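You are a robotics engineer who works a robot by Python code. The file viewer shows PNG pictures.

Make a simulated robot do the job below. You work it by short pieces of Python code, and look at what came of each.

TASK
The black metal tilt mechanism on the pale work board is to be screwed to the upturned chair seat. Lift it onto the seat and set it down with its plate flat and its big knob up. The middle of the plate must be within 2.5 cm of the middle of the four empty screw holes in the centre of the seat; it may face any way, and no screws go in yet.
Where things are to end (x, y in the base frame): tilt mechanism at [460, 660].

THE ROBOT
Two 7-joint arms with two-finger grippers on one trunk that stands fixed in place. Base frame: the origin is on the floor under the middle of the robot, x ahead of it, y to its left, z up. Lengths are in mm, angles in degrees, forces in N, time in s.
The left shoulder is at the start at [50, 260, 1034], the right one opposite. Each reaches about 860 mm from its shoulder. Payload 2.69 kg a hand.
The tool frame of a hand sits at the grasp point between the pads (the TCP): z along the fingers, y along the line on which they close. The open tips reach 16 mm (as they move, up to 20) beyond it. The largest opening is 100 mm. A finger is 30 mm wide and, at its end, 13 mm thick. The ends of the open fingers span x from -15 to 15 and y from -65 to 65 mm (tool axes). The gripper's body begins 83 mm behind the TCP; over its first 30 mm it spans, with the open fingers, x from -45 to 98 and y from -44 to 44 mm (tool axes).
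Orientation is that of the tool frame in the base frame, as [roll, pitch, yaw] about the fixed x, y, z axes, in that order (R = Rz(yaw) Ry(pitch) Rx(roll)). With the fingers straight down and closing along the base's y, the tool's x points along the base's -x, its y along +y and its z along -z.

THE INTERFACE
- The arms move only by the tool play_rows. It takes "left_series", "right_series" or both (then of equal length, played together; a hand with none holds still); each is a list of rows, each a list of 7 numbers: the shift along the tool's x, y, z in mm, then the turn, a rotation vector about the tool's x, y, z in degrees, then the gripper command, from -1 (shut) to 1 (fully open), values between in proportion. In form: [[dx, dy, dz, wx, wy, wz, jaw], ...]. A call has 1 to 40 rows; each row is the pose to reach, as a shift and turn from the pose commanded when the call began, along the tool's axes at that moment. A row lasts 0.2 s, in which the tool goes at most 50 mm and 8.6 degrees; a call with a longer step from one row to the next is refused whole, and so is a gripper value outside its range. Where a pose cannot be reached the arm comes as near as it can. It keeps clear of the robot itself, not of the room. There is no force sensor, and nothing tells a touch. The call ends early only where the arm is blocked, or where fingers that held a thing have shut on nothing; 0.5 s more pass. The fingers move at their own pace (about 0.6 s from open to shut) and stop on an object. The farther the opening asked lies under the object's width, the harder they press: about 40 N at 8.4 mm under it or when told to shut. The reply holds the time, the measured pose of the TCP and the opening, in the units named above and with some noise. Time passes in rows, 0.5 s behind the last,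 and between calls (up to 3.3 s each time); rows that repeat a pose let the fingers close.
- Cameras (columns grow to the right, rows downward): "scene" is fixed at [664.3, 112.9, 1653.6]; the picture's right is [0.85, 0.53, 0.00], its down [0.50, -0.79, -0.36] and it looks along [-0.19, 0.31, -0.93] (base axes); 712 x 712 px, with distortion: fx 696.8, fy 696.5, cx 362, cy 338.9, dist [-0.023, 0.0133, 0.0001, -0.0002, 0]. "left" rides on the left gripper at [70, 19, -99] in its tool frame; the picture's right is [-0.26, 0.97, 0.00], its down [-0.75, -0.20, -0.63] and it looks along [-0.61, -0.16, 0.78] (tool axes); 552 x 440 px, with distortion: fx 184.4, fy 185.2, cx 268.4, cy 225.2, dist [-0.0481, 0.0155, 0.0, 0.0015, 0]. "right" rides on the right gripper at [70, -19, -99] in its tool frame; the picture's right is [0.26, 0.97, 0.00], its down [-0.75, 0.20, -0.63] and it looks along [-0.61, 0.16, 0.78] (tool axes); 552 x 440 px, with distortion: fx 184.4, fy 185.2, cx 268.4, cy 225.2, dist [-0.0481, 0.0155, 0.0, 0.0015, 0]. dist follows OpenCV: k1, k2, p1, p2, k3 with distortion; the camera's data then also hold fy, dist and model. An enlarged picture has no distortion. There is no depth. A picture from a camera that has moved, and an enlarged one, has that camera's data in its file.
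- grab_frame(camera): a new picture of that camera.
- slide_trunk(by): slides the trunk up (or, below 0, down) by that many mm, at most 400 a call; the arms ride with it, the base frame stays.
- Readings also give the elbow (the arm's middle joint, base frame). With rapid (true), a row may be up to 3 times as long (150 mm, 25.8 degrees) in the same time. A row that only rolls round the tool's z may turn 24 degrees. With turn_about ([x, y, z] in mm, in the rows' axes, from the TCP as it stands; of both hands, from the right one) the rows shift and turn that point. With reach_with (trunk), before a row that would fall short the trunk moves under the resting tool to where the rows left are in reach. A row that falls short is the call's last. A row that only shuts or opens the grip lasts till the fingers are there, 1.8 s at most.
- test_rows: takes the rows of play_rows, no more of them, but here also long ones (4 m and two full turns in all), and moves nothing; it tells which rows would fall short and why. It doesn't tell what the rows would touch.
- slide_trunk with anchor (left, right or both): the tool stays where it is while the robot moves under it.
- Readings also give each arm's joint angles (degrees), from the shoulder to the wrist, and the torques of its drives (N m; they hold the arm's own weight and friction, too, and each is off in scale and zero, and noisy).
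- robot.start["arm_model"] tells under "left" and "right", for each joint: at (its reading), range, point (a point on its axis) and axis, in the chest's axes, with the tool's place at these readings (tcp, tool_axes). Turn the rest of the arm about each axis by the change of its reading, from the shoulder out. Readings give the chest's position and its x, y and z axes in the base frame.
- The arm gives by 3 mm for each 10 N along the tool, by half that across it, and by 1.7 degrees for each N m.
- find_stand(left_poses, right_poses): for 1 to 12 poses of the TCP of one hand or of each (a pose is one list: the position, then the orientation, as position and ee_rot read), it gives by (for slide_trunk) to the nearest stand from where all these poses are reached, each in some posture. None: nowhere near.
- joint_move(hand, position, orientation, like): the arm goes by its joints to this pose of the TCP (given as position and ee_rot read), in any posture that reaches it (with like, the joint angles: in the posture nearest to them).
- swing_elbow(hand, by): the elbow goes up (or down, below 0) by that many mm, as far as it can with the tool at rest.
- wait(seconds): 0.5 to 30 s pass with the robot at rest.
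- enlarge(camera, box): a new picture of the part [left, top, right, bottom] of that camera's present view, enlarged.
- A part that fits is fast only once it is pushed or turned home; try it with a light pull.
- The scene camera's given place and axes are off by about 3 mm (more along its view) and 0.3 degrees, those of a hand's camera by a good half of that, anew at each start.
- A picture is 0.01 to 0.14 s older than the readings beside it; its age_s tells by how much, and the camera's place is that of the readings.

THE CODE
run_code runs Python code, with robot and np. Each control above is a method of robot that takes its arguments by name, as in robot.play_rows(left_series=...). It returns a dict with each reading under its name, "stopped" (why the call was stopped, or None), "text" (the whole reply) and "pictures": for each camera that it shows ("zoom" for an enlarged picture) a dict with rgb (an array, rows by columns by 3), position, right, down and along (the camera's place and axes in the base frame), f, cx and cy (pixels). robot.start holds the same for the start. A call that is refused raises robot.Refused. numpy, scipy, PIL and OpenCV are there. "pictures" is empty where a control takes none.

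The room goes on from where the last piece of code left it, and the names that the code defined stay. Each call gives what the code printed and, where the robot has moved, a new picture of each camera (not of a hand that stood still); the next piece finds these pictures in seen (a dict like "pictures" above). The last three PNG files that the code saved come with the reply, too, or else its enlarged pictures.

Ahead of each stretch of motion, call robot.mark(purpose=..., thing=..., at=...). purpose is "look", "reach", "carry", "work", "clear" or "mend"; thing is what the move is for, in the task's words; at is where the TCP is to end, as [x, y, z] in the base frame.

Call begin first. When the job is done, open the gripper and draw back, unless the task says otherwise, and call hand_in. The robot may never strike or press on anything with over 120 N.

Request:
begin()

```text
The code runs in /workdir/runs/start0.
t: 0.0
left_position: [317.9, 368.6, 948.8]
left_ee_rot: [180.0, 0.0, -179.9]
left_gripper_width: 100.0
left_joint angles: [3.1, 113.2, 10.9, 129.6, -63.3, 85.6, -139.7]
left_joint torques: [5.1, 9.15, 6.77, -3.23, 0.07, 0.05, -0.23]
left_elbow: [61.8, 561.7, 1170.1]
right_position: [438.4, 76.4, 922.7]
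right_ee_rot: [179.9, 0.0, 180.0]
right_gripper_width: 100.0
right_joint angles: [104.6, -0.6, -91.2, 80.5, -75.4, 91.0, -98.9]
right_joint torques: [16.87, 2.39, 5.96, -2.05, 0.02, -0.13, 0.07]
right_elbow: [370.0, -232.3, 1117.6]
trunk travel left (down, up): [-92.0, 231.0]
chest position: [0.5, 0.3, 1034.8]
chest axes: [[1.0, 0.0004, 0.0], [-0.0004, 1.0, 0.0], [0.0, 0.0, 1.0]]
at 0 s; pictures: scene, right, left
```

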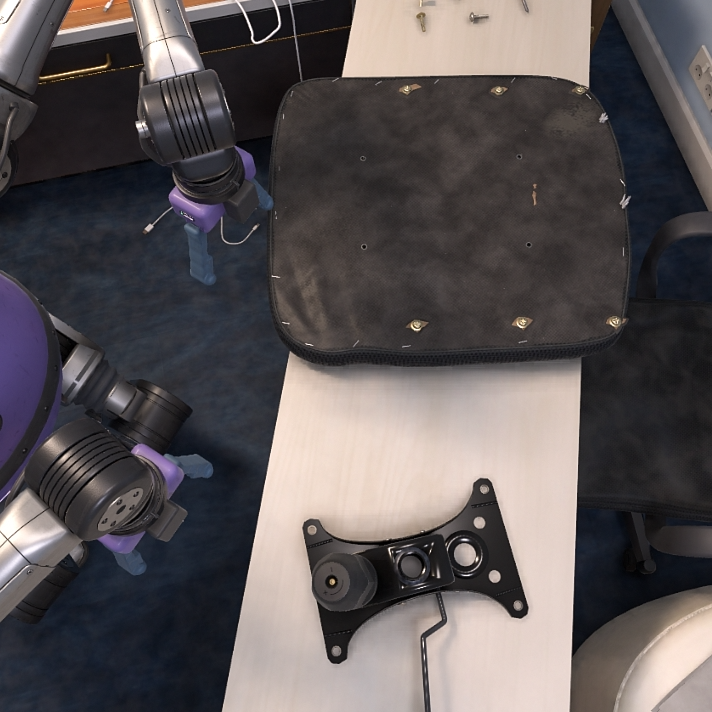

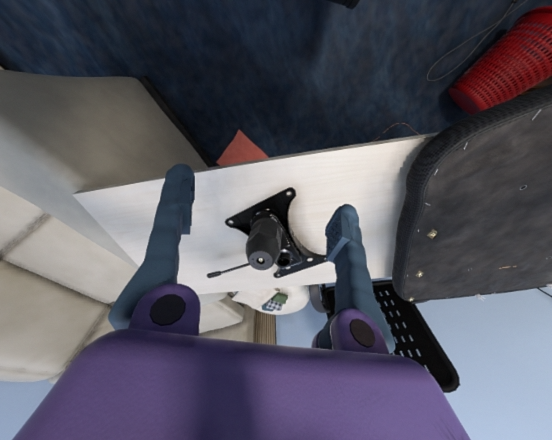

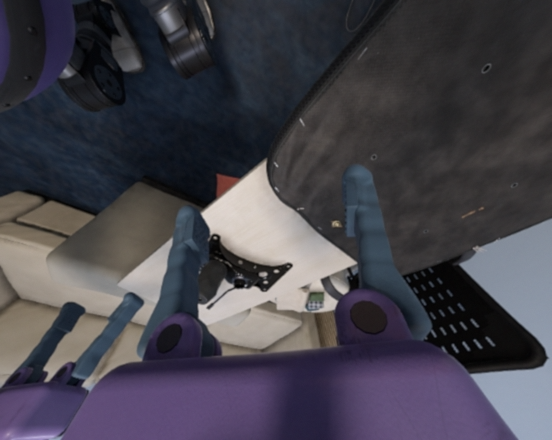

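```python
print(robot.start.keys())
print(robot.start['arm_model'])
for k,p in robot.start['pictures'].items():
    print(k,{a:b for a,b in p.items() if a!='rgb'})
z1=robot.enlarge(camera='scene',box=[290,460,540,710])
z2=robot.enlarge(camera='right',box=[195,170,335,290])
z3=robot.enlarge(camera='left',box=[180,215,300,320])
for z in (z1,z2,z3):
    print({a:b for a,b in z['pictures']['zoom'].items() if a!='rgb'}, z['pictures']['zoom']['rgb'].shape)
```

```text
dict_keys(['stopped', 'text', 't', 'left_position', 'left_ee_rot', 'left_gripper_width', 'left_joint angles', 'left_joint torques', 'left_elbow', 'right_position', 'right_ee_rot', 'right_gripper_width', 'right_joint angles', 'right_joint torques', 'right_elbow', 'trunk travel left (down, up)', 'chest position', 'chest axes', 'pictures', 'arm_model'])
{'left': {'at': [3.09, 113.24, 10.94, 129.64, -63.29, 85.61, -139.74], 'range': [[-66.0, 170.0], [-23.0, 147.0], [-147.0, 147.0], [2.0, 144.0], [-164.0, 164.0], [-115.0, 115.0], [-172.0, 172.0]], 'point': [[50.0, 191.4, 0.0], [50.0, 260.0, 0.0], [47.9, 351.0, 39.0], [62.4, 561.7, 134.6], [152.4, 509.0, 135.7], [318.1, 368.9, 119.0], [318.1, 368.9, 64.0]], 'axis': [[0.0, -1.0, 0.0], [0.9985, 0.0, 0.0538], [0.0212, -0.9189, -0.394], [0.2381, 0.3874, -0.8906], [-0.7613, 0.6438, 0.0765], [0.6457, 0.7636, 0.0], [0.0, 0.0, 1.0]], 'slides': [False, False, False, False, False, False, False], 'tcp': [318.1, 368.9, -86.0], 'tool_axes': [[-1.0, -0.0006, 0.0], [-0.0006, 1.0, 0.0], [0.0, 0.0, -1.0]]}, 'right': {'at': [104.58, -0.61, -91.25, 80.48, -75.42, 90.97, -98.93], 'range': [[-66.0, 170.0], [-23.0, 147.0], [-147.0, 147.0], [2.0, 144.0], [-164.0, 164.0], [-115.0, 115.0], [-172.0, 172.0]], 'point': [[50.0, -191.4, 0.0], [50.0, -260.0, 0.0], [145.8, -259.0, 24.9], [369.3, -236.5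, 82.6], [404.3, -138.5, 89.5], [438.1, 76.4, 93.5], [438.1, 76.5, 38.5]], 'axis': [[0.0, -1.0, 0.0], [0.2517, 0.0, -0.9678], [0.9677, 0.0106, 0.2517], [-0.2519, 0.0218, 0.9675], [0.1555, 0.9877, 0.0182], [-0.9878, 0.1555, -0.0004], [0.0006, 0.0012, -1.0]], 'slides': [False, False, False, False, False, False, False], 'tcp': [438.2, 76.7, -111.5], 'tool_axes': [[-1.0, 0.0003, -0.0006], [0.0003, 1.0, 0.0012], [0.0006, 0.0012, -1.0]]}}
scene {'position': array([ 664.3,  112.9, 1653.6]), 'right': array([0.8474, 0.531 , 0.    ]), 'down': array([ 0.4953, -0.7904, -0.3605]), 'along': array([-0.1914,  0.3055, -0.9328]), 'f': 696.8, 'cx': 362.0, 'cy': 338.9, 'fy': 696.5, 'dist': array([-0.023 ,  0.0133,  0.0001, -0.0002,  0.    ]), 'model': 'radial', 'age_s': 0.025}
right {'position': array([ 366.8,   56.7, 1022.4]), 'right': array([-0.2574,  0.9664,  0.0011]), 'down': array([0.7502, 0.1992, 0.6305]), 'along': array([ 0.6091,  0.1632, -0.7762]), 'f': 184.4, 'cx': 268.4, 'cy': 225.2, 'fy': 185.2, 'dist': array([-0.0481,  0.0155,  0.    ,  0.0015,  0.    ]), 'model': 'radial', 'age_s': 0.029}
left {'position': array([ 247.6,  388.3, 1046.9]), 'right': array([0.2574, 0.9663, 0.0013]), 'down': array([ 0.7494, -0.2005,  0.6311]), 'along': array([ 0.61  , -0.1614, -0.7758]), 'f': 184.4, 'cx': 268.4, 'cy': 225.2, 'fy': 185.2, 'dist': array([-0.0481,  0.0155,  0.    ,  0.0015,  0.    ]), 'model': 'radial', 'age_s': 0.056}
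{'position': array([ 664.3,  112.9, 1653.6]), 'right': array([0.8474, 0.531 , 0.    ]), 'down': array([ 0.4953, -0.7904, -0.3605]), 'along': array([-0.1914,  0.3055, -0.9328]), 'f': 1965.6, 'cx': 205.2, 'cy': -342.1, 'age_s': 0.025} (712, 712, 3)
{'position': array([ 366.8,   56.7, 1022.4]), 'right': array([-0.2574,  0.9664,  0.0011]), 'down': array([0.7502, 0.1992, 0.6305]), 'along': array([ 0.6091,  0.1632, -0.7762]), 'f': 674.4, 'cx': 289.2, 'cy': 203.5, 'age_s': 0.029} (443, 552, 3)
{'position': array([ 247.6,  388.3, 1046.9]), 'right': array([0.2574, 0.9663, 0.0013]), 'down': array([ 0.7494, -0.2005,  0.6311]), 'along': array([ 0.61  , -0.1614, -0.7758]), 'f': 764.5, 'cx': 397.4, 'cy': 42.6, 'age_s': 0.056} (443, 552, 3)
at 0 s; pictures: 002_zoom.png, 003_zoom.png, 004_zoom.png
```

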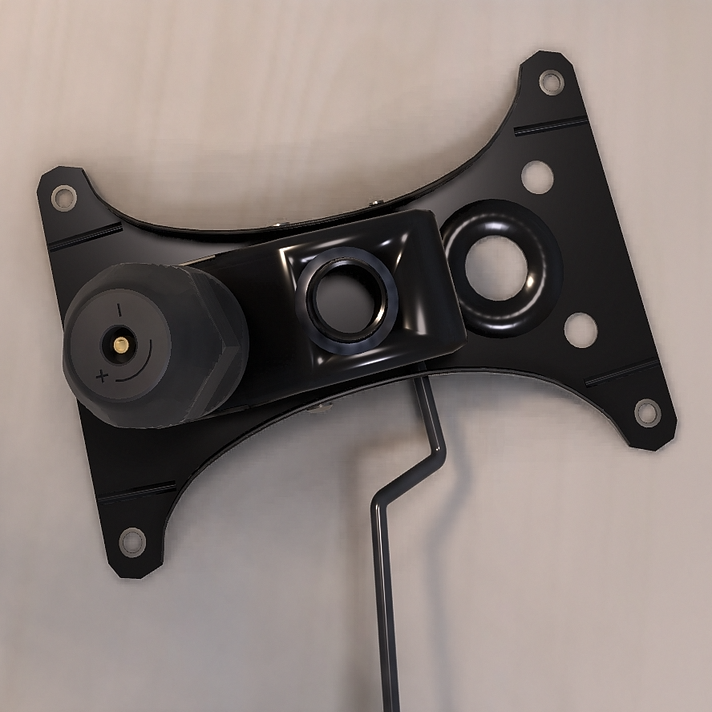

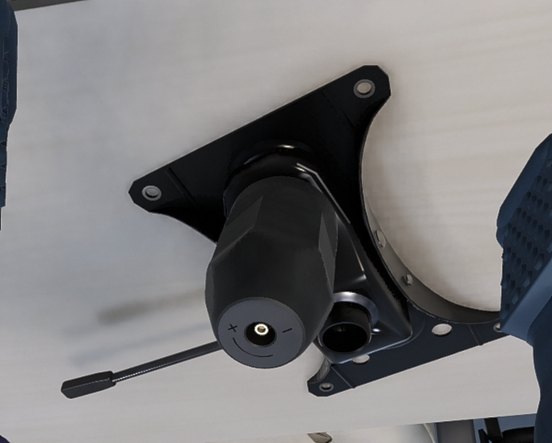

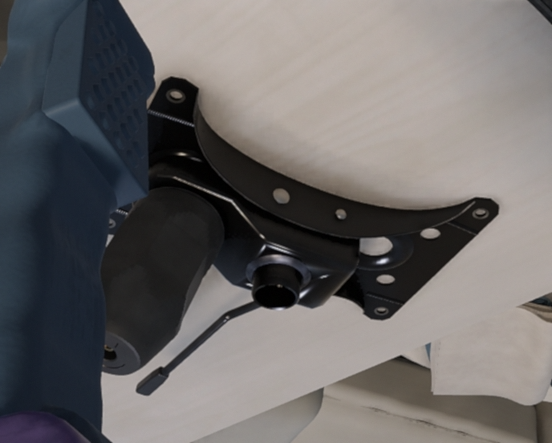

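```python
import cv2
from scipy.spatial.transform import Rotation as Rot
S=z1['pictures']['zoom'];R_=z2['pictures']['zoom'];L=z3['pictures']['zoom']
def ray(p,uv):
    fx=p['f'];fy=p.get('fy',fx)
    if 'dist' in p:
        K=np.array([[fx,0,p['cx']],[0,fy,p['cy']],[0,0,1]])
        x,y=cv2.undistortPoints(np.array([[uv]],float),K,np.array(p['dist'])).ravel()
    else:
        x=(uv[0]-p['cx'])/fx;y=(uv[1]-p['cy'])/fy
    d=x*np.array(p['right'])+y*np.array(p['down'])+np.array(p['along'])
    return np.array(p['position'],float),d/np.linalg.norm(d)
def tri(*obs):
    A=np.zeros((3,3));b=np.zeros(3);rs=[ray(*o) for o in obs]
    for o,d in rs:
        M=np.eye(3)-np.outer(d,d);A+=M;b+=M@o
    X=np.linalg.solve(A,b)
    return X,[round(float(np.linalg.norm(np.cross(X-o,d))),1) for o,d in rs]
def onz(p,uv,z):
    o,d=ray(p,uv);return o+d*(z-o[2])/d[2]
def proj(p,X):
    X=np.atleast_2d(X)-np.array(p['position'])
    c=np.stack([X@p['right'],X@p['down'],X@p['along']],1)
    K=np.array([[p['f'],0,p['cx']],[0,p.get('fy',p['f']),p['cy']],[0,0,1]])
    return cv2.projectPoints(c,np.zeros(3),np.zeros(3),K,np.array(p.get('dist',np.zeros(5))))[0].reshape(-1,2)
np.set_printoptions(precision=1,suppress=True)
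pts={}
for n,o in dict(A=[(S,(63,197)),(R_,(365,88)),(L,(176,95))],B=[(S,(132,541)),(R_,(151,192))],C=[(S,(551,82)),(L,(481,212))],D=[(S,(647,412)),(R_,(326,386)),(L,(381,311))],knob=[(S,(121,345)),(R_,(261,328))],sock=[(S,(348,297)),(R_,(344,336)),(L,(275,294))],h1=[(S,(537,176)),(R_,(441,328)),(L,(430,233))],h2=[(S,(580,329)),(L,(386,279))]).items():
    X,e=tri(*o);pts[n]=X;print(n,X,e)
z4=robot.enlarge(camera='scene',box=[330,90,570,330])
z5=robot.enlarge(camera='left',box=[340,40,552,260])
```

```text
A [550.9 155.7 666.7] [5.6, 3.6, 2.9]
B [664.   44.6 661.5] [5.4, 5.4]
C [726.1 331.9 670.1] [3.3, 3.3]
D [837.8 219.  668. ] [5.8, 4.1, 3.0]
knob [621.1 114.2 800.5] [3.9, 3.9]
sock [690.8 183.3 737. ] [5.6, 3.4, 2.8]
h1 [743.  286.7 665.7] [5.6, 3.7, 3.2]
h2 [792.6 237.1 670.7] [3.4, 3.4]
at 0 s; pictures: 005_zoom.png, 006_zoom.png
```

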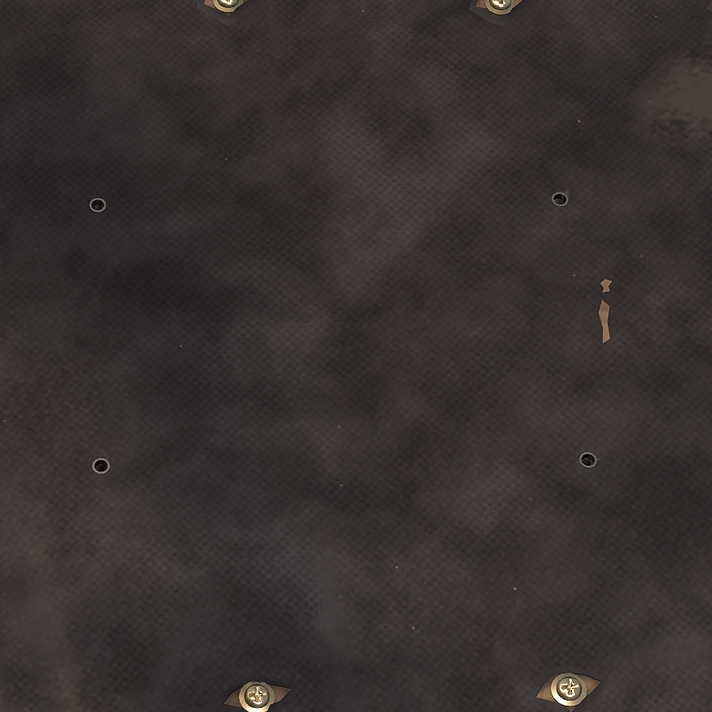

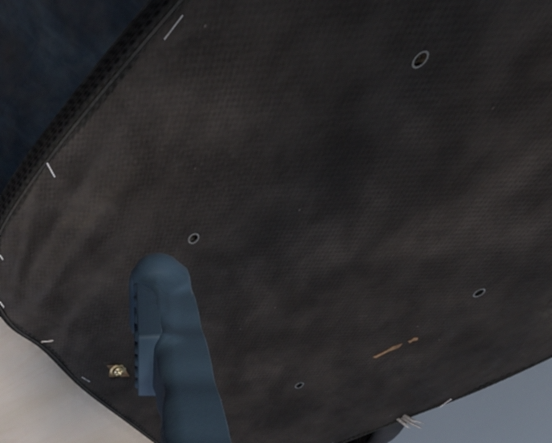

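```python
S2=z4['pictures']['zoom'];L2=z5['pictures']['zoom']
H=[]
for n,o in dict(H1=[(S2,(97.5,205)),(L2,(420.5,59.5))],H2=[(S2,(101,465.5)),(L2,(193.5,238.5))],H3=[(S2,(560,199)),(L2,(479,293))],H4=[(S2,(588,460)),(L2,(299,385))],scr=[(S2,(257,695)),(L2,(117,371))]).items():
    X,e=tri(*o);pts[n]=X;print(n,X,e)
print(np.mean([pts[k] for k in('H1','H2','H3','H4')],0))
z6=robot.enlarge(camera='scene',box=[340,510,470,640])
z7=robot.enlarge(camera='left',box=[198,235,278,305])
z8=robot.enlarge(camera='right',box=[235,195,320,280])
```

```text
H1 [312.7 676.6 725.9] [1.1, 1.1]
H2 [398.8 540.3 729.3] [2.5, 2.5]
H3 [522.5 807.4 731.8] [1.3, 1.3]
H4 [607.3 673.1 732.3] [2.0, 2.0]
scr [530.1 470.4 734.7] [3.6, 3.6]
[460.3 674.3 729.8]
at 0 s; pictures: 007_zoom.png, 008_zoom.png, 009_zoom.png
```

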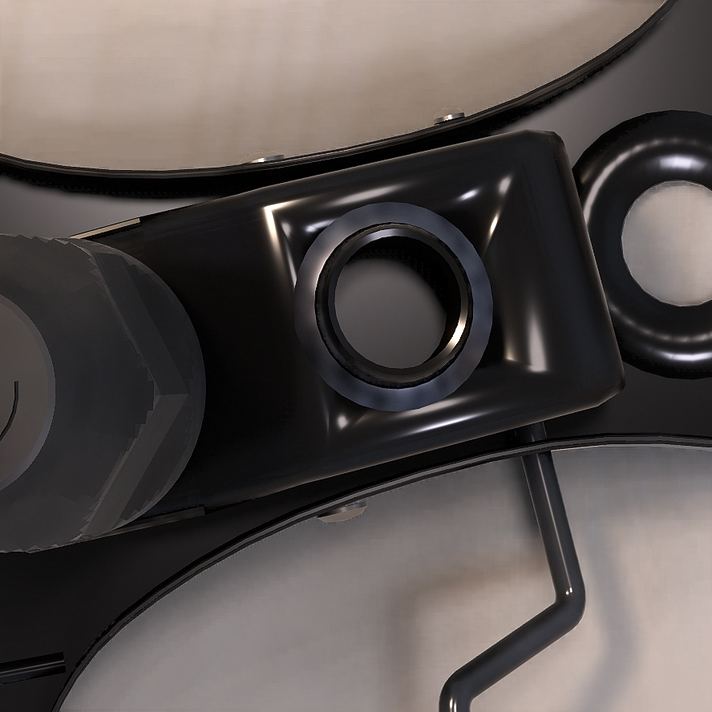

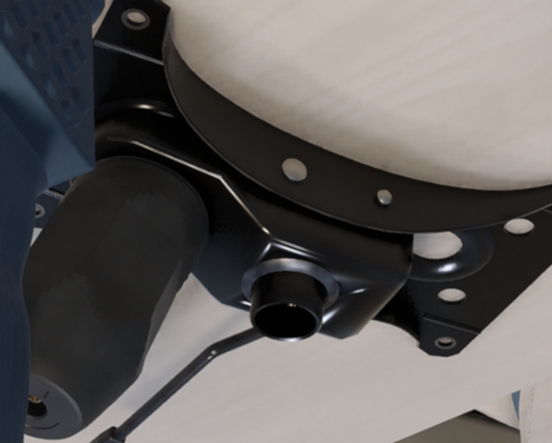

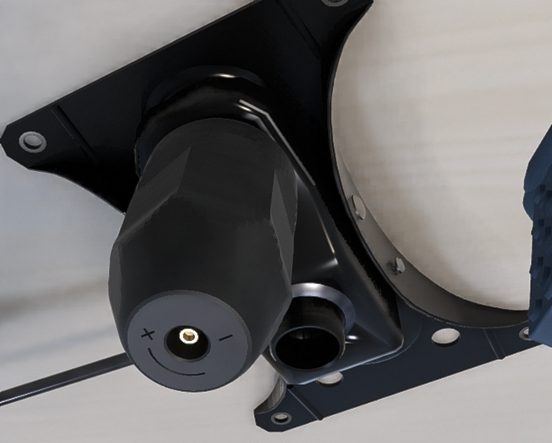

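```python
z9=robot.enlarge(camera='right',box=[395,160,552,320])
z10=robot.enlarge(camera='scene',box=[160,160,300,300])
z11=robot.enlarge(camera='scene',box=[90,440,230,590])
```

```text
at 0 s; pictures: 010_zoom.png, 011_zoom.png, 012_zoom.png
```

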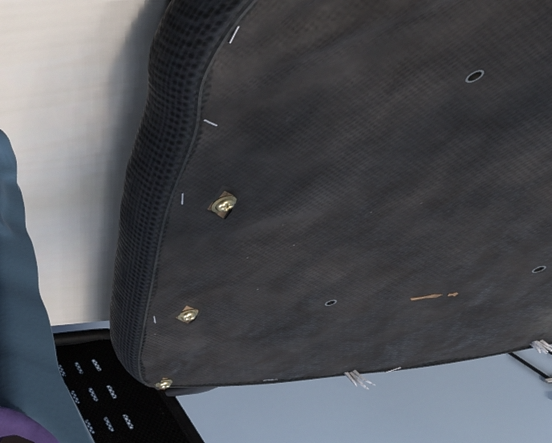

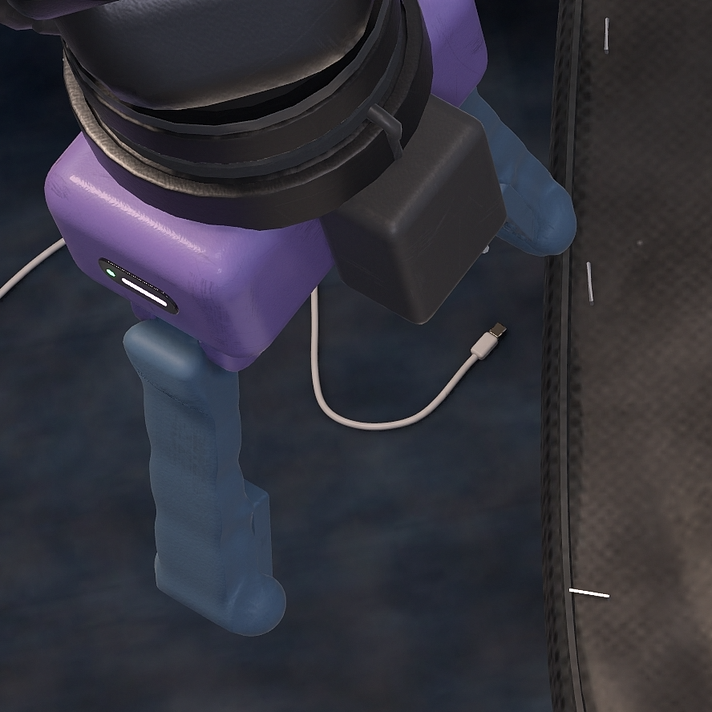

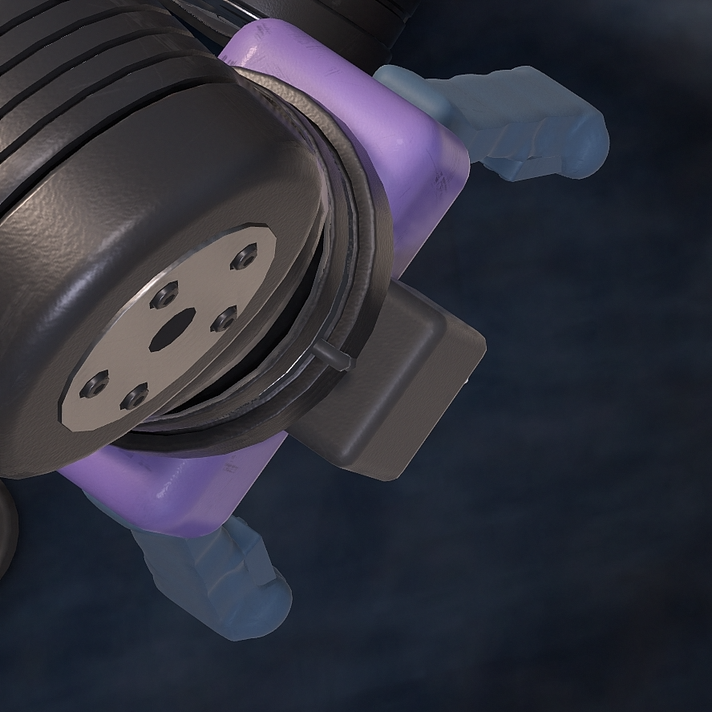

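```python
z12=robot.enlarge(camera='scene',box=[390,160,640,410])
z13=robot.enlarge(camera='left',box=[260,100,400,240])
z14=robot.enlarge(camera='scene',box=[255,190,445,380])
```

```text
at 0 s; pictures: 013_zoom.png, 014_zoom.png, 015_zoom.png
```

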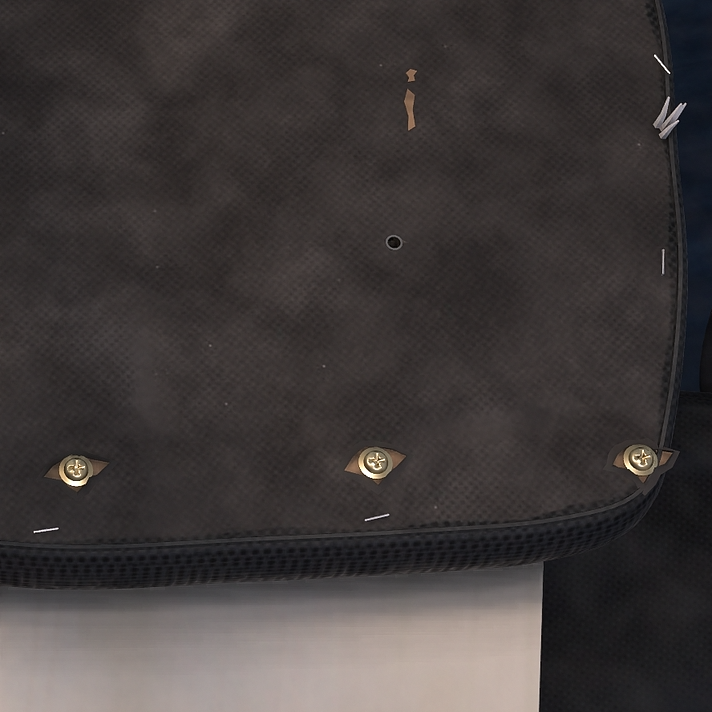

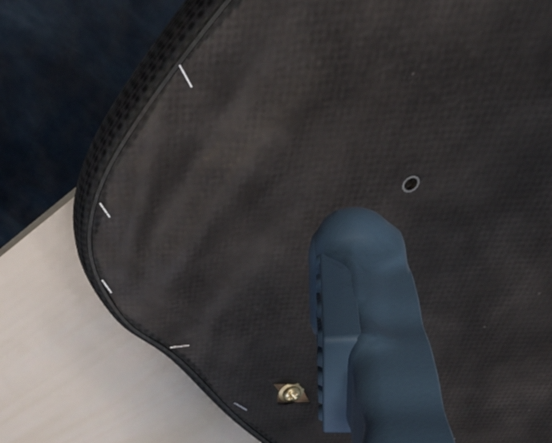

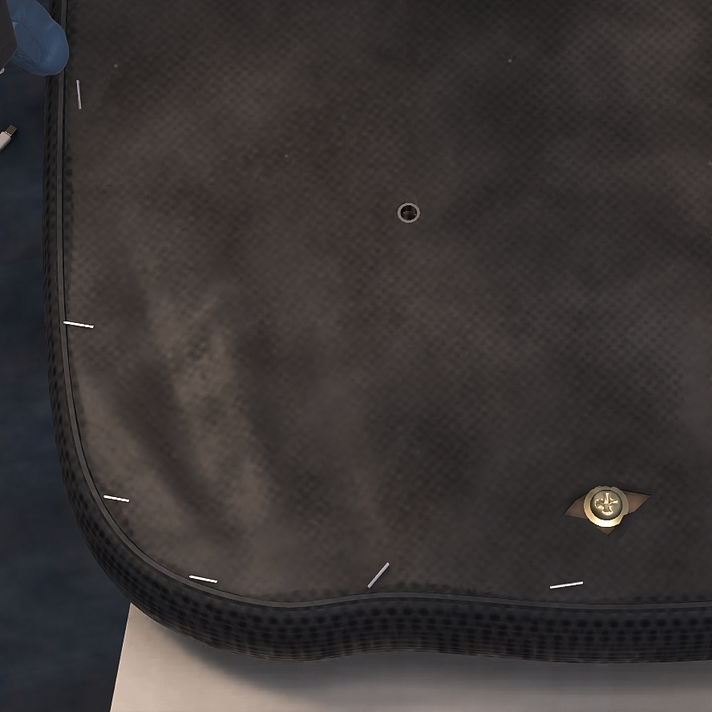

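```python
from scipy.optimize import least_squares
Z=lambda z:z['pictures']['zoom']
OBS=dict(
A=[('s',S,(63,197)),('r',R_,(365,88)),('l',L,(176,95)),('l',Z(z7),(135,18))],
B=[('s',S,(132,541)),('r',R_,(151,192)),('r',Z(z8),(33,141))],
C=[('s',S,(551,82)),('l',L,(481,212))],
D=[('s',S,(647,412)),('r',R_,(326,386)),('l',L,(381,311)),('l',Z(z7),(445,342)),('r',Z(z8),(281,418))],
knob=[('s',S,(121,345)),('r',R_,(261,328)),('r',Z(z8),(189,336))],
sock=[('s',S,(348,297)),('r',R_,(344,336)),('l',L,(275,294))],
h1=[('s',S,(537,176)),('r',R_,(441,328)),('l',L,(430,233))],
h2=[('s',S,(580,329)),('l',L,(386,279))],
H1=[('s',S2,(97.5,205)),('l',L2,(420.5,59.5))],
H2=[('s',S2,(101,465.5)),('l',L2,(193.5,238.5)),('r',Z(z9),(474.5,76)),('l',Z(z13),(411,184))],
H3=[('s',S2,(560,199)),('l',L2,(479,293)),('r',Z(z9),(539,269))],
H4=[('s',S2,(588,460)),('l',L2,(299,385)),('r',Z(z9),(331,302))],
st1=[('s',Z(z14),(78.5,324)),('l',Z(z13),(185.5,76))],
st2=[('s',Z(z14),(116.5,498)),('l',Z(z13),(104.5,210))],
st3=[('s',Z(z14),(203,579)),('l',Z(z13),(106.5,286.5)),('r',Z(z9),(234.5,34.5))],
st4=[('s',Z(z14),(378.5,575)),('l',Z(z13),(180,346.5)),('r',Z(z9),(210.5,122.5))],
st5=[('s',Z(z14),(566.5,585)),('l',Z(z13),(240,406.5)),('r',Z(z9),(182,199))],
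st6=[('s',Z(z12),(377,517.5)),('r',Z(z9),(155,319.5))],
)
def corr(p,c):
    q=dict(p);Rm=Rot.from_rotvec(np.radians(c[3:])).as_matrix()
    q['position']=np.array(p['position'])+c[:3]
    for k in('right','down','along'):q[k]=Rm@np.array(p[k])
    return q
def BA(OBS,cams,sig):
    names=list(OBS)
    X0=np.array([tri(*[(p,uv) for _,p,uv in OBS[n]])[0] for n in names])
    nc=len(cams)
    def res(v):
        C={k:v[6*i:6*i+6] for i,k in enumerate(cams)};X=v[6*nc:].reshape(-1,3);r=[]
        for n,x in zip(names,X):
            for c,p,uv in OBS[n]:
                r+=list((proj(corr(p,C[c]),x)[0]-uv)/1.0)
        for k in cams:r+=list(C[k][:3]/sig[k][0])+list(C[k][3:]/sig[k][1])
        return np.array(r)
    s=least_squares(res,np.r_[np.zeros(6*nc),X0.ravel()])
    C={k:s.x[6*i:6*i+6] for i,k in enumerate(cams)}
    return C,dict(zip(names,s.x[6*nc:].reshape(-1,3))),s
C,P,s=BA(OBS,['s','r','l'],dict(s=(3.5,.3),r=(2,.2),l=(2,.2)))
np.set_printoptions(precision=2,suppress=True)
print(C,s.cost)
for n in P:print(n,P[n])
print('plate',np.mean([P[k] for k in 'ABCD'],0),'holes',np.mean([P[k] for k in('H1','H2','H3','H4')],0))
```

```text
{'s': array([-1.73, -2.81,  2.12, -0.29,  0.2 , -0.02]), 'r': array([ 0.78,  1.66, -0.4 ,  0.11, -0.08,  0.04]), 'l': array([-0.22, -0.74, -0.3 , -0.07,  0.1 , -0.01])} 6.229277921870246
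A [547.54 153.39 670.8 ]
B [658.63  42.54 670.1 ]
C [722.03 327.59 670.08]
D [832.73 216.55 671.01]
knob [615.78 111.14 807.24]
sock [686.57 181.16 739.78]
h1 [737.93 283.76 669.43]
h2 [789.03 232.77 669.99]
H1 [310.32 665.55 734.73]
H2 [394.91 533.74 734.29]
H3 [517.73 798.25 735.19]
H4 [602.11 666.44 734.47]
st1 [311.48 422.89 735.81]
st2 [365.6  369.87 735.62]
st3 [411.92 359.92 735.64]
st4 [467.2  396.41 735.34]
st5 [529.53 430.22 735.72]
st6 [665.79 523.04 736.21]
plate [690.23 185.02 670.5 ] holes [456.27 665.99 734.67]
at 0 s; pictures: none, as the robot has not moved
```

```python
pc=np.mean([P[k] for k in 'ABCD'],0); hc=np.mean([P[k] for k in('H1','H2','H3','H4')],0)
u=(P['C']+P['D']-P['A']-P['B']);u[2]=0;u/=np.linalg.norm(u);v=np.array([-u[1],u[0],0])
uh=(P['H3']+P['H4']-P['H1']-P['H2']);uh[2]=0;uh/=np.linalg.norm(uh)
print(np.degrees(np.arctan2(u[1],u[0])),np.degrees(np.arctan2(uh[1],uh[0])))
loc=lambda X:np.array([(X-pc)@u,(X-pc)@v,X[2]])
s6=corr(Z(z6),C['s']);l7=corr(Z(z7),C['l']);r8=corr(Z(z8),C['r']);s1=corr(S,C['s']);l1=corr(L,C['l']);r1=corr(R_,C['r'])
for n,o in dict(riv1=[(s6,(267,158)),(l7,(294,169)),(r8,(360,207))],riv2=[(s6,(450,115)),(l7,(385,197)),(r8,(399,265))],
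  pyr=[(s6,(270,208)),(l7,(268,238)),(r8,(333,255))],hcorner=[(s6,(555,133)),(l7,(410,272)),(r8,(401,338))],
  hedge=[(s6,(140,220)),(l7,(221,178))],
  levbend=[(s6,(575,605)),(l7,(250,335))],levbend2=[(s6,(452,690)),(l7,(214,350))],levend=[(l1,(143,389)),(r1,(65,389))]).items():
    X,e=tri(*o);print(n,loc(X),e)
print('knob',loc(P['knob']),'sock',loc(P['sock']))
print('flange +v')
for uv in [(0,156),(100,168),(200,167),(300,156),(400,134),(500,104),(600,55)]:print(loc(onz(s6,uv,697)))
print('flange -v')
for uv in [(100,655),(200,565),(300,516),(400,481),(500,458),(600,446),(700,447)]:print(loc(onz(s6,uv,697)))
print('housing')
for uv in [(140,217),(300,178),(525,130),(200,515),(400,462),(615,402)]:print(loc(onz(s6,uv,710)))
print('knob outline',loc(onz(s6,(204,365),710)),loc(onz(s6,(160,395),770)))
print('lever',loc(onz(s6,(535,455),690)))
# flange top edge from left view, intersect with plane v=38
def onv(p,uv,vv):
    o,d=ray(p,uv);t=(vv-(o-pc)@v)/(d@v);return loc(o+t*d)
for uv in [(300,213),(350,226),(400,232)]:print('top',onv(l7,uv,39))
for uv in [(320,150),(370,168),(420,181)]:print('bot',onv(l7,uv,39))
```

```text
44.96972317519874 32.623748598869255
riv1 [-25.15  41.09 688.97] [1.0, 1.1, 0.3]
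riv2 [ 22.47  40.98 686.34] [0.2, 0.1, 0.2]
pyr [-28.79  26.86 718.88] [1.3, 1.5, 1.8]
hcorner [ 43.47  29.01 713.86] [0.3, 1.2, 1.1]
hedge [-58.09  32.98 701.94] [0.1, 0.1]
levbend [ 12.8  -75.87 704.27] [8.6, 8.6]
levbend2 [-11.78 -84.3  714.02] [0.2, 0.2]
levend [ -35.13 -215.55  721.82] [0.2, 0.2]
knob [-104.88    0.35  807.24] sock [ -5.31  -0.14 739.78]
flange +v
[-88.06  55.59 697.  ]
[-64.86  47.36 697.  ]
[-41.02  42.12 697.  ]
[-16.61  39.16 697.  ]
[  8.49  38.73 697.  ]
[ 34.18  40.12 697.  ]
[ 61.22  45.92 697.  ]
flange -v
[-89.18 -59.62 697.  ]
[-61.88 -45.81 697.  ]
[-36.33 -40.61 697.  ]
[-11.35 -38.38 697.  ]
[ 13.09 -38.73 697.  ]
[ 36.96 -41.46 697.  ]
[ 60.07 -46.99 697.  ]
housing
[-58.13  33.07 710.  ]
[-18.59  33.22 710.  ]
[ 37.04  31.89 710.  ]
[-59.51 -35.08 710.  ]
[-11.14 -34.27 710.  ]
[ 41.53 -32.74 710.  ]
knob outline [-50.94  -3.04 710.  ] [-63.24  -8.9  770.  ]
lever [ 22.06 -39.99 690.  ]
top [-19.48  39.   710.98]
top [  6.22  39.   708.62]
top [ 32.68  39.   702.17]
bot [-13.72  39.   670.55]
bot [ 13.96  39.   670.36]
bot [ 42.39  39.   667.  ]
at 0 s; pictures: none, as the robot has not moved
```

```python
def Rtool(head,tilt=0):
    # tool x heads 'head' deg; tilt>0 leans the wrist toward tool +x
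    h=np.radians(head);t=np.radians(tilt);e=np.array([np.cos(h),np.sin(h),0]);k=np.array([0,0,1.])
    z=-np.cos(t)*k-np.sin(t)*e;x=np.cos(t)*e-np.sin(t)*k
    return np.stack([x,np.cross(z,x),z],1)
eul=lambda R:list(Rot.from_matrix(R).as_euler('xyz',degrees=True))
g=pc-14*u;g[2]=697
pl=hc-14*uh;pl[2]=697+67
for t in (0,3,6,10):
    ps=[list(g)+eul(Rtool(45,t)),list(g+[0,0,130])+eul(Rtool(45,t)),list(pl)+eul(Rtool(32.6,t)),list(pl+[0,0,50])+eul(Rtool(32.6,t))]
    r=robot.find_stand(left_poses=ps);print(t,r['text'])
from PIL import Image,ImageDraw
for nm,z,key in(('a',z10,'left'),('b',z11,'right')):
    p=corr(Z(z),C['s']);im=Image.fromarray(p['rgb']);d=ImageDraw.Draw(im)
    T=np.array(robot.start[key+'_position']);Rm=Rot.from_euler('xyz',robot.start[key+'_ee_rot'],degrees=True).as_matrix()
    for (x0,x1,y,zz,col) in((-15,15,65,16,'red'),(-15,15,50,16,'orange'),(-45,98,44,-83,'yellow'),(-30,30,44,-83,'cyan')):
        q=proj(p,T+np.array([[x0,-y,zz],[x1,-y,zz],[x1,y,zz],[x0,y,zz],[x0,-y,zz]])@Rm.T)
        d.line([tuple(a) for a in q],fill=col)
    im.save(f'ov_{nm}.png')
```

```text
0 by: None
3 by: None
6 by: None
10 by: None
at 0 s; pictures: scene, ov_a.png, ov_b.png
```

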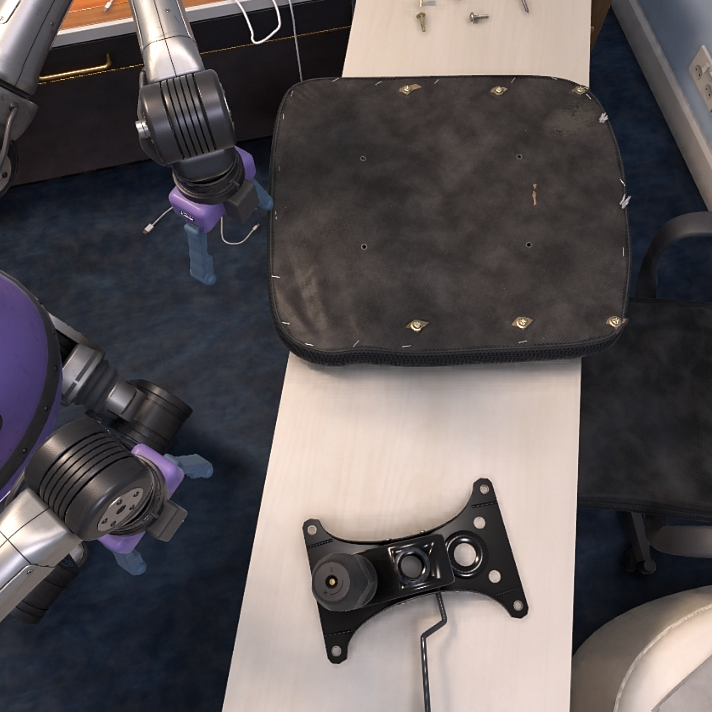

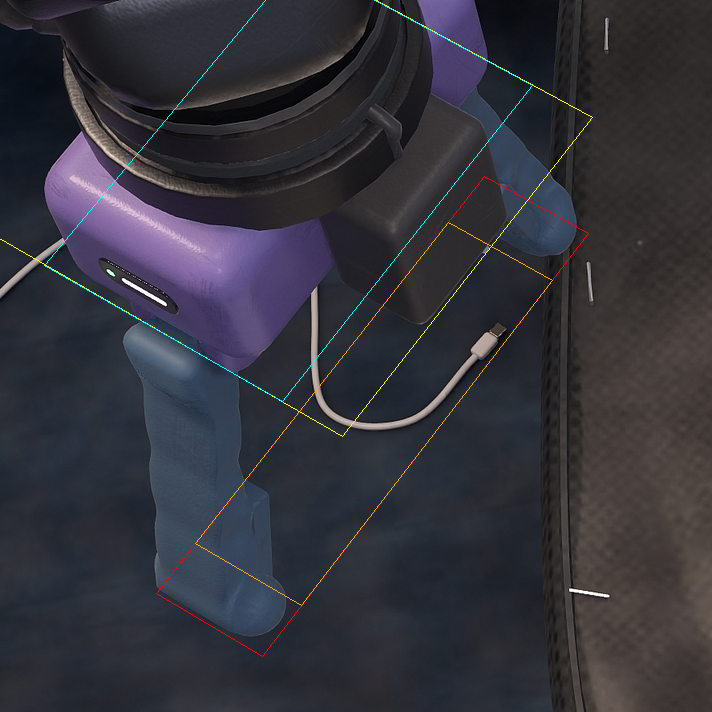

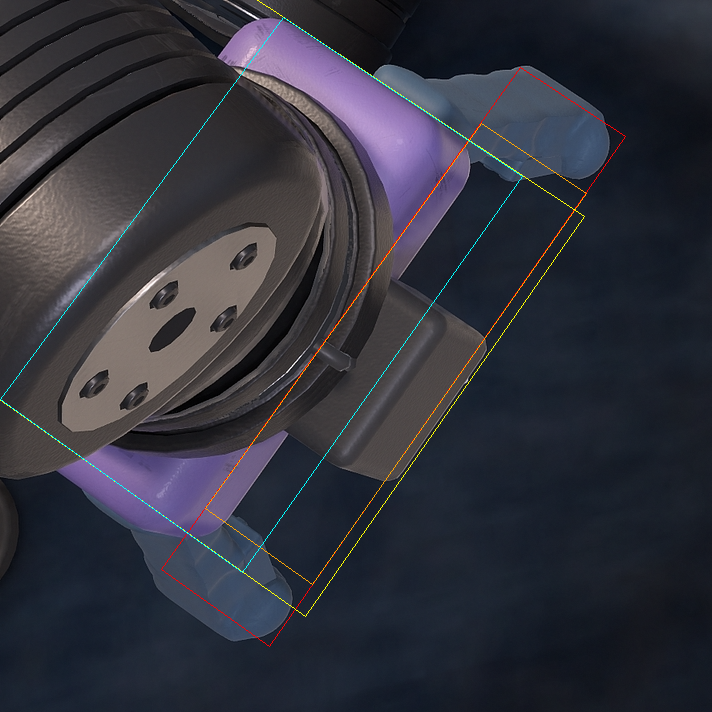

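```python
def intool(p,key):
    T=np.array(robot.start[key+'_position']);Rm=Rot.from_euler('xyz',robot.start[key+'_ee_rot'],degrees=True).as_matrix()
    q=dict(p);q['position']=Rm.T@(p['position']-T)
    for k in('right','down','along'):q[k]=Rm.T@p[k]
    return q
a=intool(corr(Z(z10),C['s']),'left');b=intool(corr(Z(z11),C['s']),'right')
for ua,ub in(((423,324),(392,481)),((507,215),(487,343)),((395,255),(345,465)),((480,122),(445,315))):
    print(tri((a,ua),(b,ub)))
for nm,ps in dict(g=list(g)+eul(Rtool(45,0)),g2=list(g)+eul(Rtool(225,0)),gup=list(g+[0,0,130])+eul(Rtool(45,0)),pl=list(pl)+eul(Rtool(32.6,0)),
   gm5=list(g)+eul(Rtool(45,-5)),gm10=list(g)+eul(Rtool(45,-10)),gm20=list(g)+eul(Rtool(45,-20))).items():
    print(nm,np.array(ps),robot.find_stand(left_poses=[ps])['text'])
def rows_from(p0,R0,poses):
    return [list(R0.T@(np.array(p)-p0))+list(np.degrees(Rot.from_matrix(R0.T@R).as_rotvec()))+[j] for p,R,j in poses]
p0=np.array(robot.start['left_position']);R0=Rot.from_euler('xyz',robot.start['left_ee_rot'],degrees=True).as_matrix()
r=robot.test_rows(left_series=rows_from(p0,R0,[([500,330,920],Rtool(290),1),(g+[0,0,150],Rtool(45),1),(g+[0,0,70],Rtool(45),1),(g,Rtool(45),1)]))
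print(r['text'])
```

```text
(array([-44.57, -15.48, -85.3 ]), [0.2, 0.2])
(array([-44.14,  14.63, -84.73]), [0.1, 0.1])
(array([ -42.78,  -15.73, -110.48]), [0.5, 0.5])
(array([ -42.96,   15.43, -116.21]), [0.1, 0.1])
g [680.33 175.12 697.   180.     0.    45.  ] by: None
g2 [ 680.33  175.12  697.   -180.      0.   -135.  ] by: None
gup [680.33 175.12 827.   180.     0.    45.  ] by: None
pl [444.48 658.45 764.   180.     0.    32.6 ] by: 0.0
gm5 [680.33 175.12 697.   180.    -5.    45.  ] by: None
gm10 [680.33 175.12 697.   180.   -10.    45.  ] by: None
gm20 [680.33 175.12 697.   180.   -20.    45.  ] by: 0.0
left hand would fall short: row 2, 3, 4 (row 2: joint 1, 2 at its end (1 is at the shoulder); short by 132.0 mm and 129.0 degrees; another posture of the arm reaches the last pose; with reach_with the robot looks for a place from which the rows are in reach)
at 0 s; pictures: scene
```

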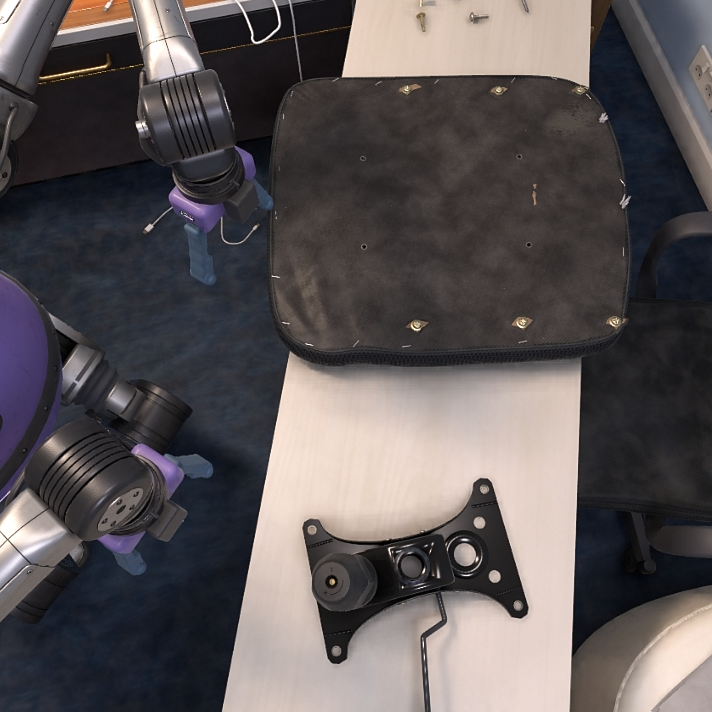

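```python
AM=robot.start['arm_model']['left']
def fk(q,M=AM):
    pts_=[np.array(p,float) for p in M['point']]+[np.array(M['tcp'],float)];ax=[np.array(a,float) for a in M['axis']];Rt=np.array(M['tool_axes']).T
    for i in range(7):
        Rm=Rot.from_rotvec(np.radians(q[i]-M['at'][i])*ax[i]/np.linalg.norm(ax[i])).as_matrix()
        for j in range(i+1,8):pts_[j]=pts_[i]+Rm@(pts_[j]-pts_[i])
        for j in range(i+1,7):ax[j]=Rm@ax[j]
        Rt=Rm@Rt
    return pts_,ax,Rt
for e in (2,5,10,15,20,25,30,35,40,50):
    q=list(AM['at']);q[3]=e;pp,_,_=fk(q);print(e,np.linalg.norm(pp[5]-pp[1]))
def rows_yaw(p0,R0,poses):
    return [list(R0.T@(np.array(p)-p0))+[0,0,-dy]+[j] for p,dy,j in poses]
for dz in (0,50,90):
  for dy in (225,45):
    hov=g+[0,0,140+dz]
    poses=[(p0+(hov-p0)*s,dy*s,1) for s in np.linspace(0,1,29)[1:]]+[(hov-[0,0,k],dy,1) for k in (20,40,60,80,100,120,140)]
    print(dz,dy,robot.test_rows(left_series=rows_yaw(p0,R0,poses))['text'])
```

```text
2 650.5855802213812
5 651.1130568305932
10 651.0007319876011
15 649.6494815537628
20 647.0618795348931
25 643.2428551137826
30 638.1996833428265
35 631.9419714114385
40 624.4816405194944
50 606.0122375342385
0 225 left hand would fall short: row 20, 21, 22, 23, 24, 25, 26, 27, 28, 29, 30, 31, 32, 33, 34, 35 (row 20: joint 1, 2 at its end (1 is at the shoulder); short by 12.0 mm and 5.0 degrees; another posture of the arm reaches the last pose; with reach_with the robot looks for a place from which the rows are in reach)
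0 45 left hand would fall short: row 20, 21, 22, 23, 24, 25, 26, 27, 28, 29, 30, 31, 32, 33, 34, 35 (row 20: joint 1, 2 at its end (1 is at the shoulder); short by 12.0 mm and 1.0 degrees; another posture of the arm reaches the last pose; with reach_with the robot looks for a place from which the rows are in reach)
50 225 left hand would fall short: row 20, 21, 22, 23, 24, 25, 26, 27, 28, 29, 30, 31, 32, 33, 34, 35 (row 20: joint 1, 2 at its end (1 is at the shoulder); short by 7.0 mm and 3.0 degrees; another posture of the arm reaches the last pose; with reach_with the robot looks for a place from which the rows are in reach)
50 45 left hand would fall short: row 20, 21, 22, 23, 24, 25, 26, 27, 28, 29, 30, 31, 32, 33, 34, 35 (row 20: joint 1, 2 at its end (1 is at the shoulder); short by 7.0 mm and 1.0 degrees; another posture of the arm reaches the last pose; with reach_with the robot looks for a place from which the rows are in reach)
90 225 left hand would fall short: row 20, 21, 22, 23, 24, 25, 26, 27, 28, 29, 30, 31, 32, 33, 34, 35 (row 20: joint 1, 2 at its end (1 is at the shoulder); short by 5.0 mm and 2.0 degrees; another posture of the arm reaches the last pose; with reach_with the robot looks for a place from which the rows are in reach)
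90 45 left hand would fall short: row 20, 21, 22, 23, 24, 25, 26, 27, 28, 29, 30, 31, 32, 33, 34, 35 (row 20: joint 1, 2 at its end (1 is at the shoulder); short by 6.0 mm and 1.0 degrees; another posture of the arm reaches the last pose; with reach_with the robot looks for a place from which the rows are in reach)
at 0 s; pictures: scene
```

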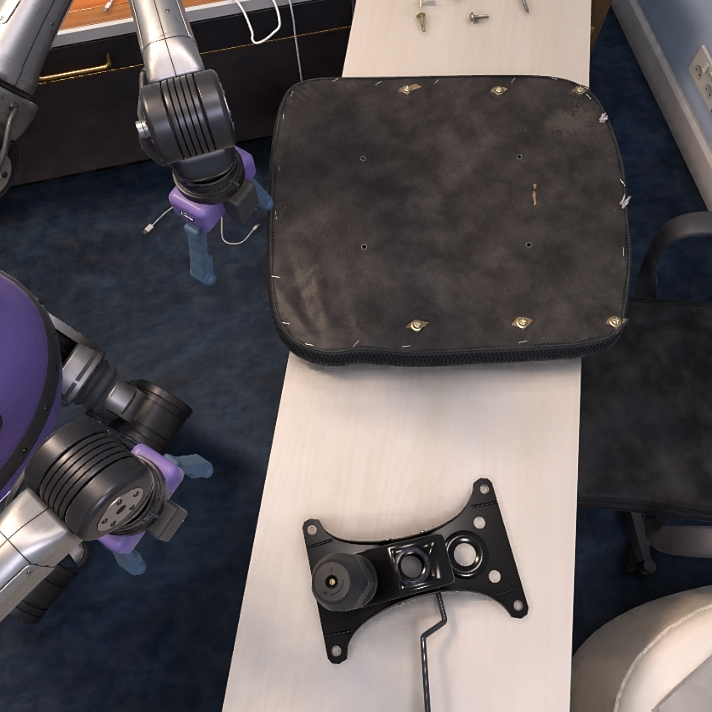

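```python
for ang in (-7.7,20):
  for rr in (590,600,610,620,630,636):
    p=[50+rr*np.cos(np.radians(ang)),260+rr*np.sin(np.radians(ang)),697]
    print(ang,rr,robot.find_stand(left_poses=[p+eul(Rtool(45))])['text'])
lo=np.array(AM['range'])[:,0];hi=np.array(AM['range'])[:,1]
def ik(p,R,cz,q0,q3=None):
    def res(q):
        pp,_,Rt=fk(q)
        r=list(pp[7]+[0,0,cz]-p)+list(3*np.degrees(Rot.from_matrix(R.T@Rt).as_rotvec()))+list(0.003*(q-q0))
        if q3 is not None:r.append(q[2]-q3)
        return r
    s=least_squares(res,np.clip(q0,lo+1,hi-1),bounds=(lo,hi));return s.x,s.cost
for q3 in (-90,-60,-45,-30,0):
    for nm,p,R in(('hov',g+[0,0,140],Rtool(45)),('g',g,Rtool(45)),('pl',pl,Rtool(32.6))):
        best=min((ik(p,R,960,np.array([80,10,q3,30,j5,j6,j7],float),q3) for j5,j6,j7 in((-90,85,60),(-130,85,60))),key=lambda t:t[1])
        print(q3,nm,best[0],round(best[1],2),'elbow',fk(best[0])[0][3]+[0,0,960])
```

```text
-7.7 590 by: 0.0
-7.7 600 by: 0.0
-7.7 610 by: None
-7.7 620 by: None
-7.7 630 by: None
-7.7 636 by: None
20 590 by: 0.0
20 600 by: 0.0
20 610 by: None
20 620 by: None
20 630 by: None
20 636 by: None
-90 hov [ 97.42   5.74 -90.    27.1  -87.3   96.9   66.53] 0.0 elbow [ 377.57  273.06 1002.68]
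-90 g [ 84.75   6.93 -90.    29.61 -92.04  85.15  67.76] 0.0 elbow [378.61 279.97 929.83]
-90 pl [ 91.31  78.8  -90.    68.18 -90.24  91.28  21.99] 0.04 elbow [133.73 579.81 961.99]
-60 hov [  90.73    3.95  -60.     27.11 -116.95  103.85   65.02] 0.0 elbow [380.24 265.46 974.25]
-60 g [  77.45    4.99  -60.     29.61 -121.18   92.57   65.55] 0.0 elbow [374.54 271.45 898.06]
-60 pl [ 68.21  77.51 -60.    68.18 -97.54  96.3   21.64] 0.04 elbow [135.7  578.44 936.57]
-45 hov [  87.94    1.81  -45.     27.11 -132.35  106.83   62.89] 0.0 elbow [380.57 256.31 962.29]
-45 g [  74.41    2.65  -45.     29.61 -136.12   95.66   63.08] 0.0 elbow [371.94 261.17 884.85]
-45 pl [  57.61   75.61  -45.     68.18 -102.24   99.45   21.09] 0.04 elbow [138.38 576.13 920.73]
-30 hov [  85.79   -1.    -30.     27.11 -148.23  109.17   59.93] 0.0 elbow [380.15 244.26 953.04]
-30 g [  72.05   -0.42  -30.     29.61 -151.43   98.02   59.83] 0.0 elbow [369.19 247.6  874.8 ]
-30 pl [  48.5    72.33  -30.     68.18 -108.63  103.55   19.94] 0.04 elbow [143.64 571.39 900.32]
0 hov [  84.28   -4.01  -13.87   27.31 -164.    110.73   56.19] 107.07 elbow [379.15 232.18 946.52]
0 g [  70.91   -3.22  -15.85   29.07 -164.     99.16   55.9 ] 141.85 elbow [367.36 236.08 870.54]
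0 pl [  39.07   59.77   -1.4    68.6  -130.53  115.     12.98] 1.78 elbow [170.47 544.89 843.29]
at 0 s; pictures: scene
```

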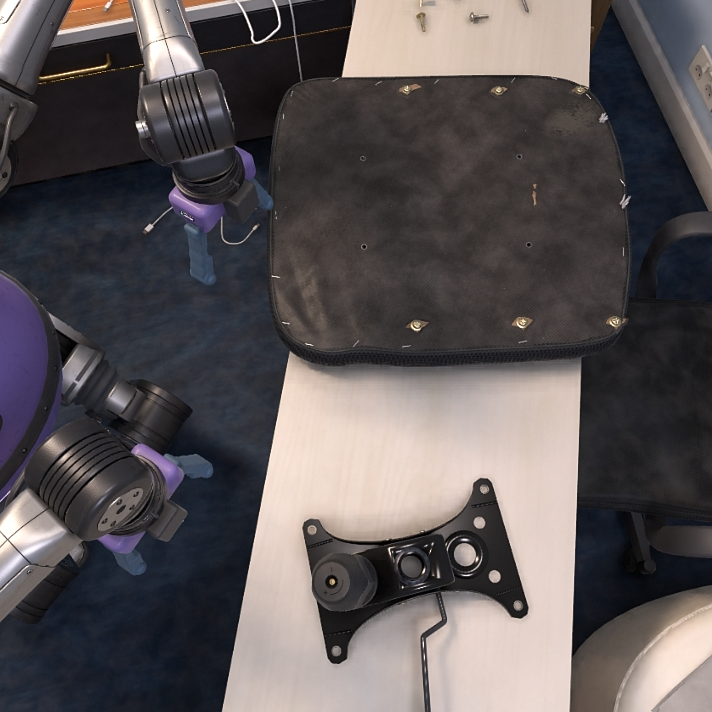

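```python
hov=g.copy();hov[2]=900
qh,c=ik(hov,Rtool(45),1034.8,np.array([97,6,-90,27,-87,97,66.]),-85);print(qh,c)
qs=np.array(AM['at'])
for s_ in np.linspace(0,1,11):
    pp,_,Rt=fk(qs+(qh-qs)*s_);print(round(s_,1),'tcp',pp[7]+[0,0,1034.8],'wr',pp[5]+[0,0,1034.8],'elb',pp[3]+[0,0,1034.8],'z',Rt[:,2])
```

```text
[ 95.14   6.34 -85.    28.48 -92.47  97.14  67.21] 0.000279561074382053
0.0 tcp [318.1 368.9 948.8] wr [ 318.1  368.9 1153.8] elb [  62.4  561.7 1169.4] z [ 0.  0. -1.]
0.1 tcp [357.92 408.74 946.28] wr [ 340.89  443.62 1147.57] elb [  54.17  581.99 1109.61] z [ 0.08 -0.17 -0.98]
0.2 tcp [394.75 438.71 925.06] wr [ 366.84  503.95 1117.39] elb [  65.54  589.91 1049.4 ] z [ 0.14 -0.32 -0.94]
0.3 tcp [433.88 448.27 890.48] wr [ 403.27  538.61 1071.94] elb [ 95.32 585.15 995.81] z [ 0.15 -0.44 -0.89]
0.4 tcp [476.76 433.08 852.21] wr [ 451.92  541.94 1024.13] elb [139.92 567.96 954.99] z [ 0.12 -0.53 -0.84]
0.5 tcp [520.89 395.7  819.84] wr [508.75 514.54 986.44] elb [193.84 539.13 931.42] z [ 0.06 -0.58 -0.81]
0.6 tcp [562.32 344.17 799.93] wr [566.28 462.24 967.47] elb [250.43 499.93 927.29] z [-0.02 -0.58 -0.82]
0.7 tcp [598.48 289.01 795.69] wr [616.77 393.99 970.81] elb [302.73 452.01 942.31] z [-0.09 -0.51 -0.85]
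0.8 tcp [629.53 239.68 808.9 ] wr [654.57 319.08 996.23] elb [344.46 397.36 973.81] z [-0.12 -0.39 -0.91]
0.9 tcp [656.97 201.68 842.28] wr [ 676.5   244.84 1041.74] elb [ 370.74  338.14 1017.09] z [-0.1  -0.21 -0.97]
1.0 tcp [680.33 175.12 900.  ] wr [ 680.33  175.12 1105.  ] elb [ 378.69  276.63 1066.15] z [-0. -0. -1.]
at 0 s; pictures: none, as the robot has not moved
```

```python
hov=g.copy();hov[2]=915
qh,c=ik(hov,Rtool(45),1034.8,qh,-90);print(qh,c)
robot.mark(purpose='reach',thing='tilt mechanism',at=[float(x) for x in g])
try:
    r=robot.joint_move(hand='left',position=[float(x) for x in hov],orientation=[180,0,45],like=[float(x) for x in qh])
    print(r['text'])
except robot.Refused as e:print('refused',e)
```

```text
[ 97.7    5.53 -90.    26.68 -87.22  97.18  66.32] 0.0002870658292231471
t: 4.6
left_position: [679.9, 175.5, 915.2]
left_ee_rot: [179.9, -0.2, 45.3]
left_gripper_width: 100.0
left_joint angles: [97.9, 5.7, -89.9, 27.1, -87.4, 97.2, 66.7]
left_joint torques: [20.11, 0.4, 4.32, -0.05, 0.01, -0.07, -0.19]
left_elbow: [377.1, 272.7, 1076.2]
right_position: [438.4, 76.3, 922.7]
right_ee_rot: [179.9, 0.0, 180.0]
right_gripper_width: 100.0
right_joint angles: [104.7, -0.6, -91.3, 80.4, -75.3, 91.0, -99.0]
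right_joint torques: [16.94, 2.42, 6.31, -2.15, -0.09, -0.13, -0.03]
right_elbow: [370.0, -232.3, 1117.6]
trunk travel left (down, up): [-92.0, 231.0]
chest position: [-0.9, -0.3, 1032.9]
chest axes: [[1.0, 0.0, 0.0001], [0.0, 1.0, 0.0], [-0.0001, 0.0, 1.0]]
at 5 s; pictures: scene, left
```

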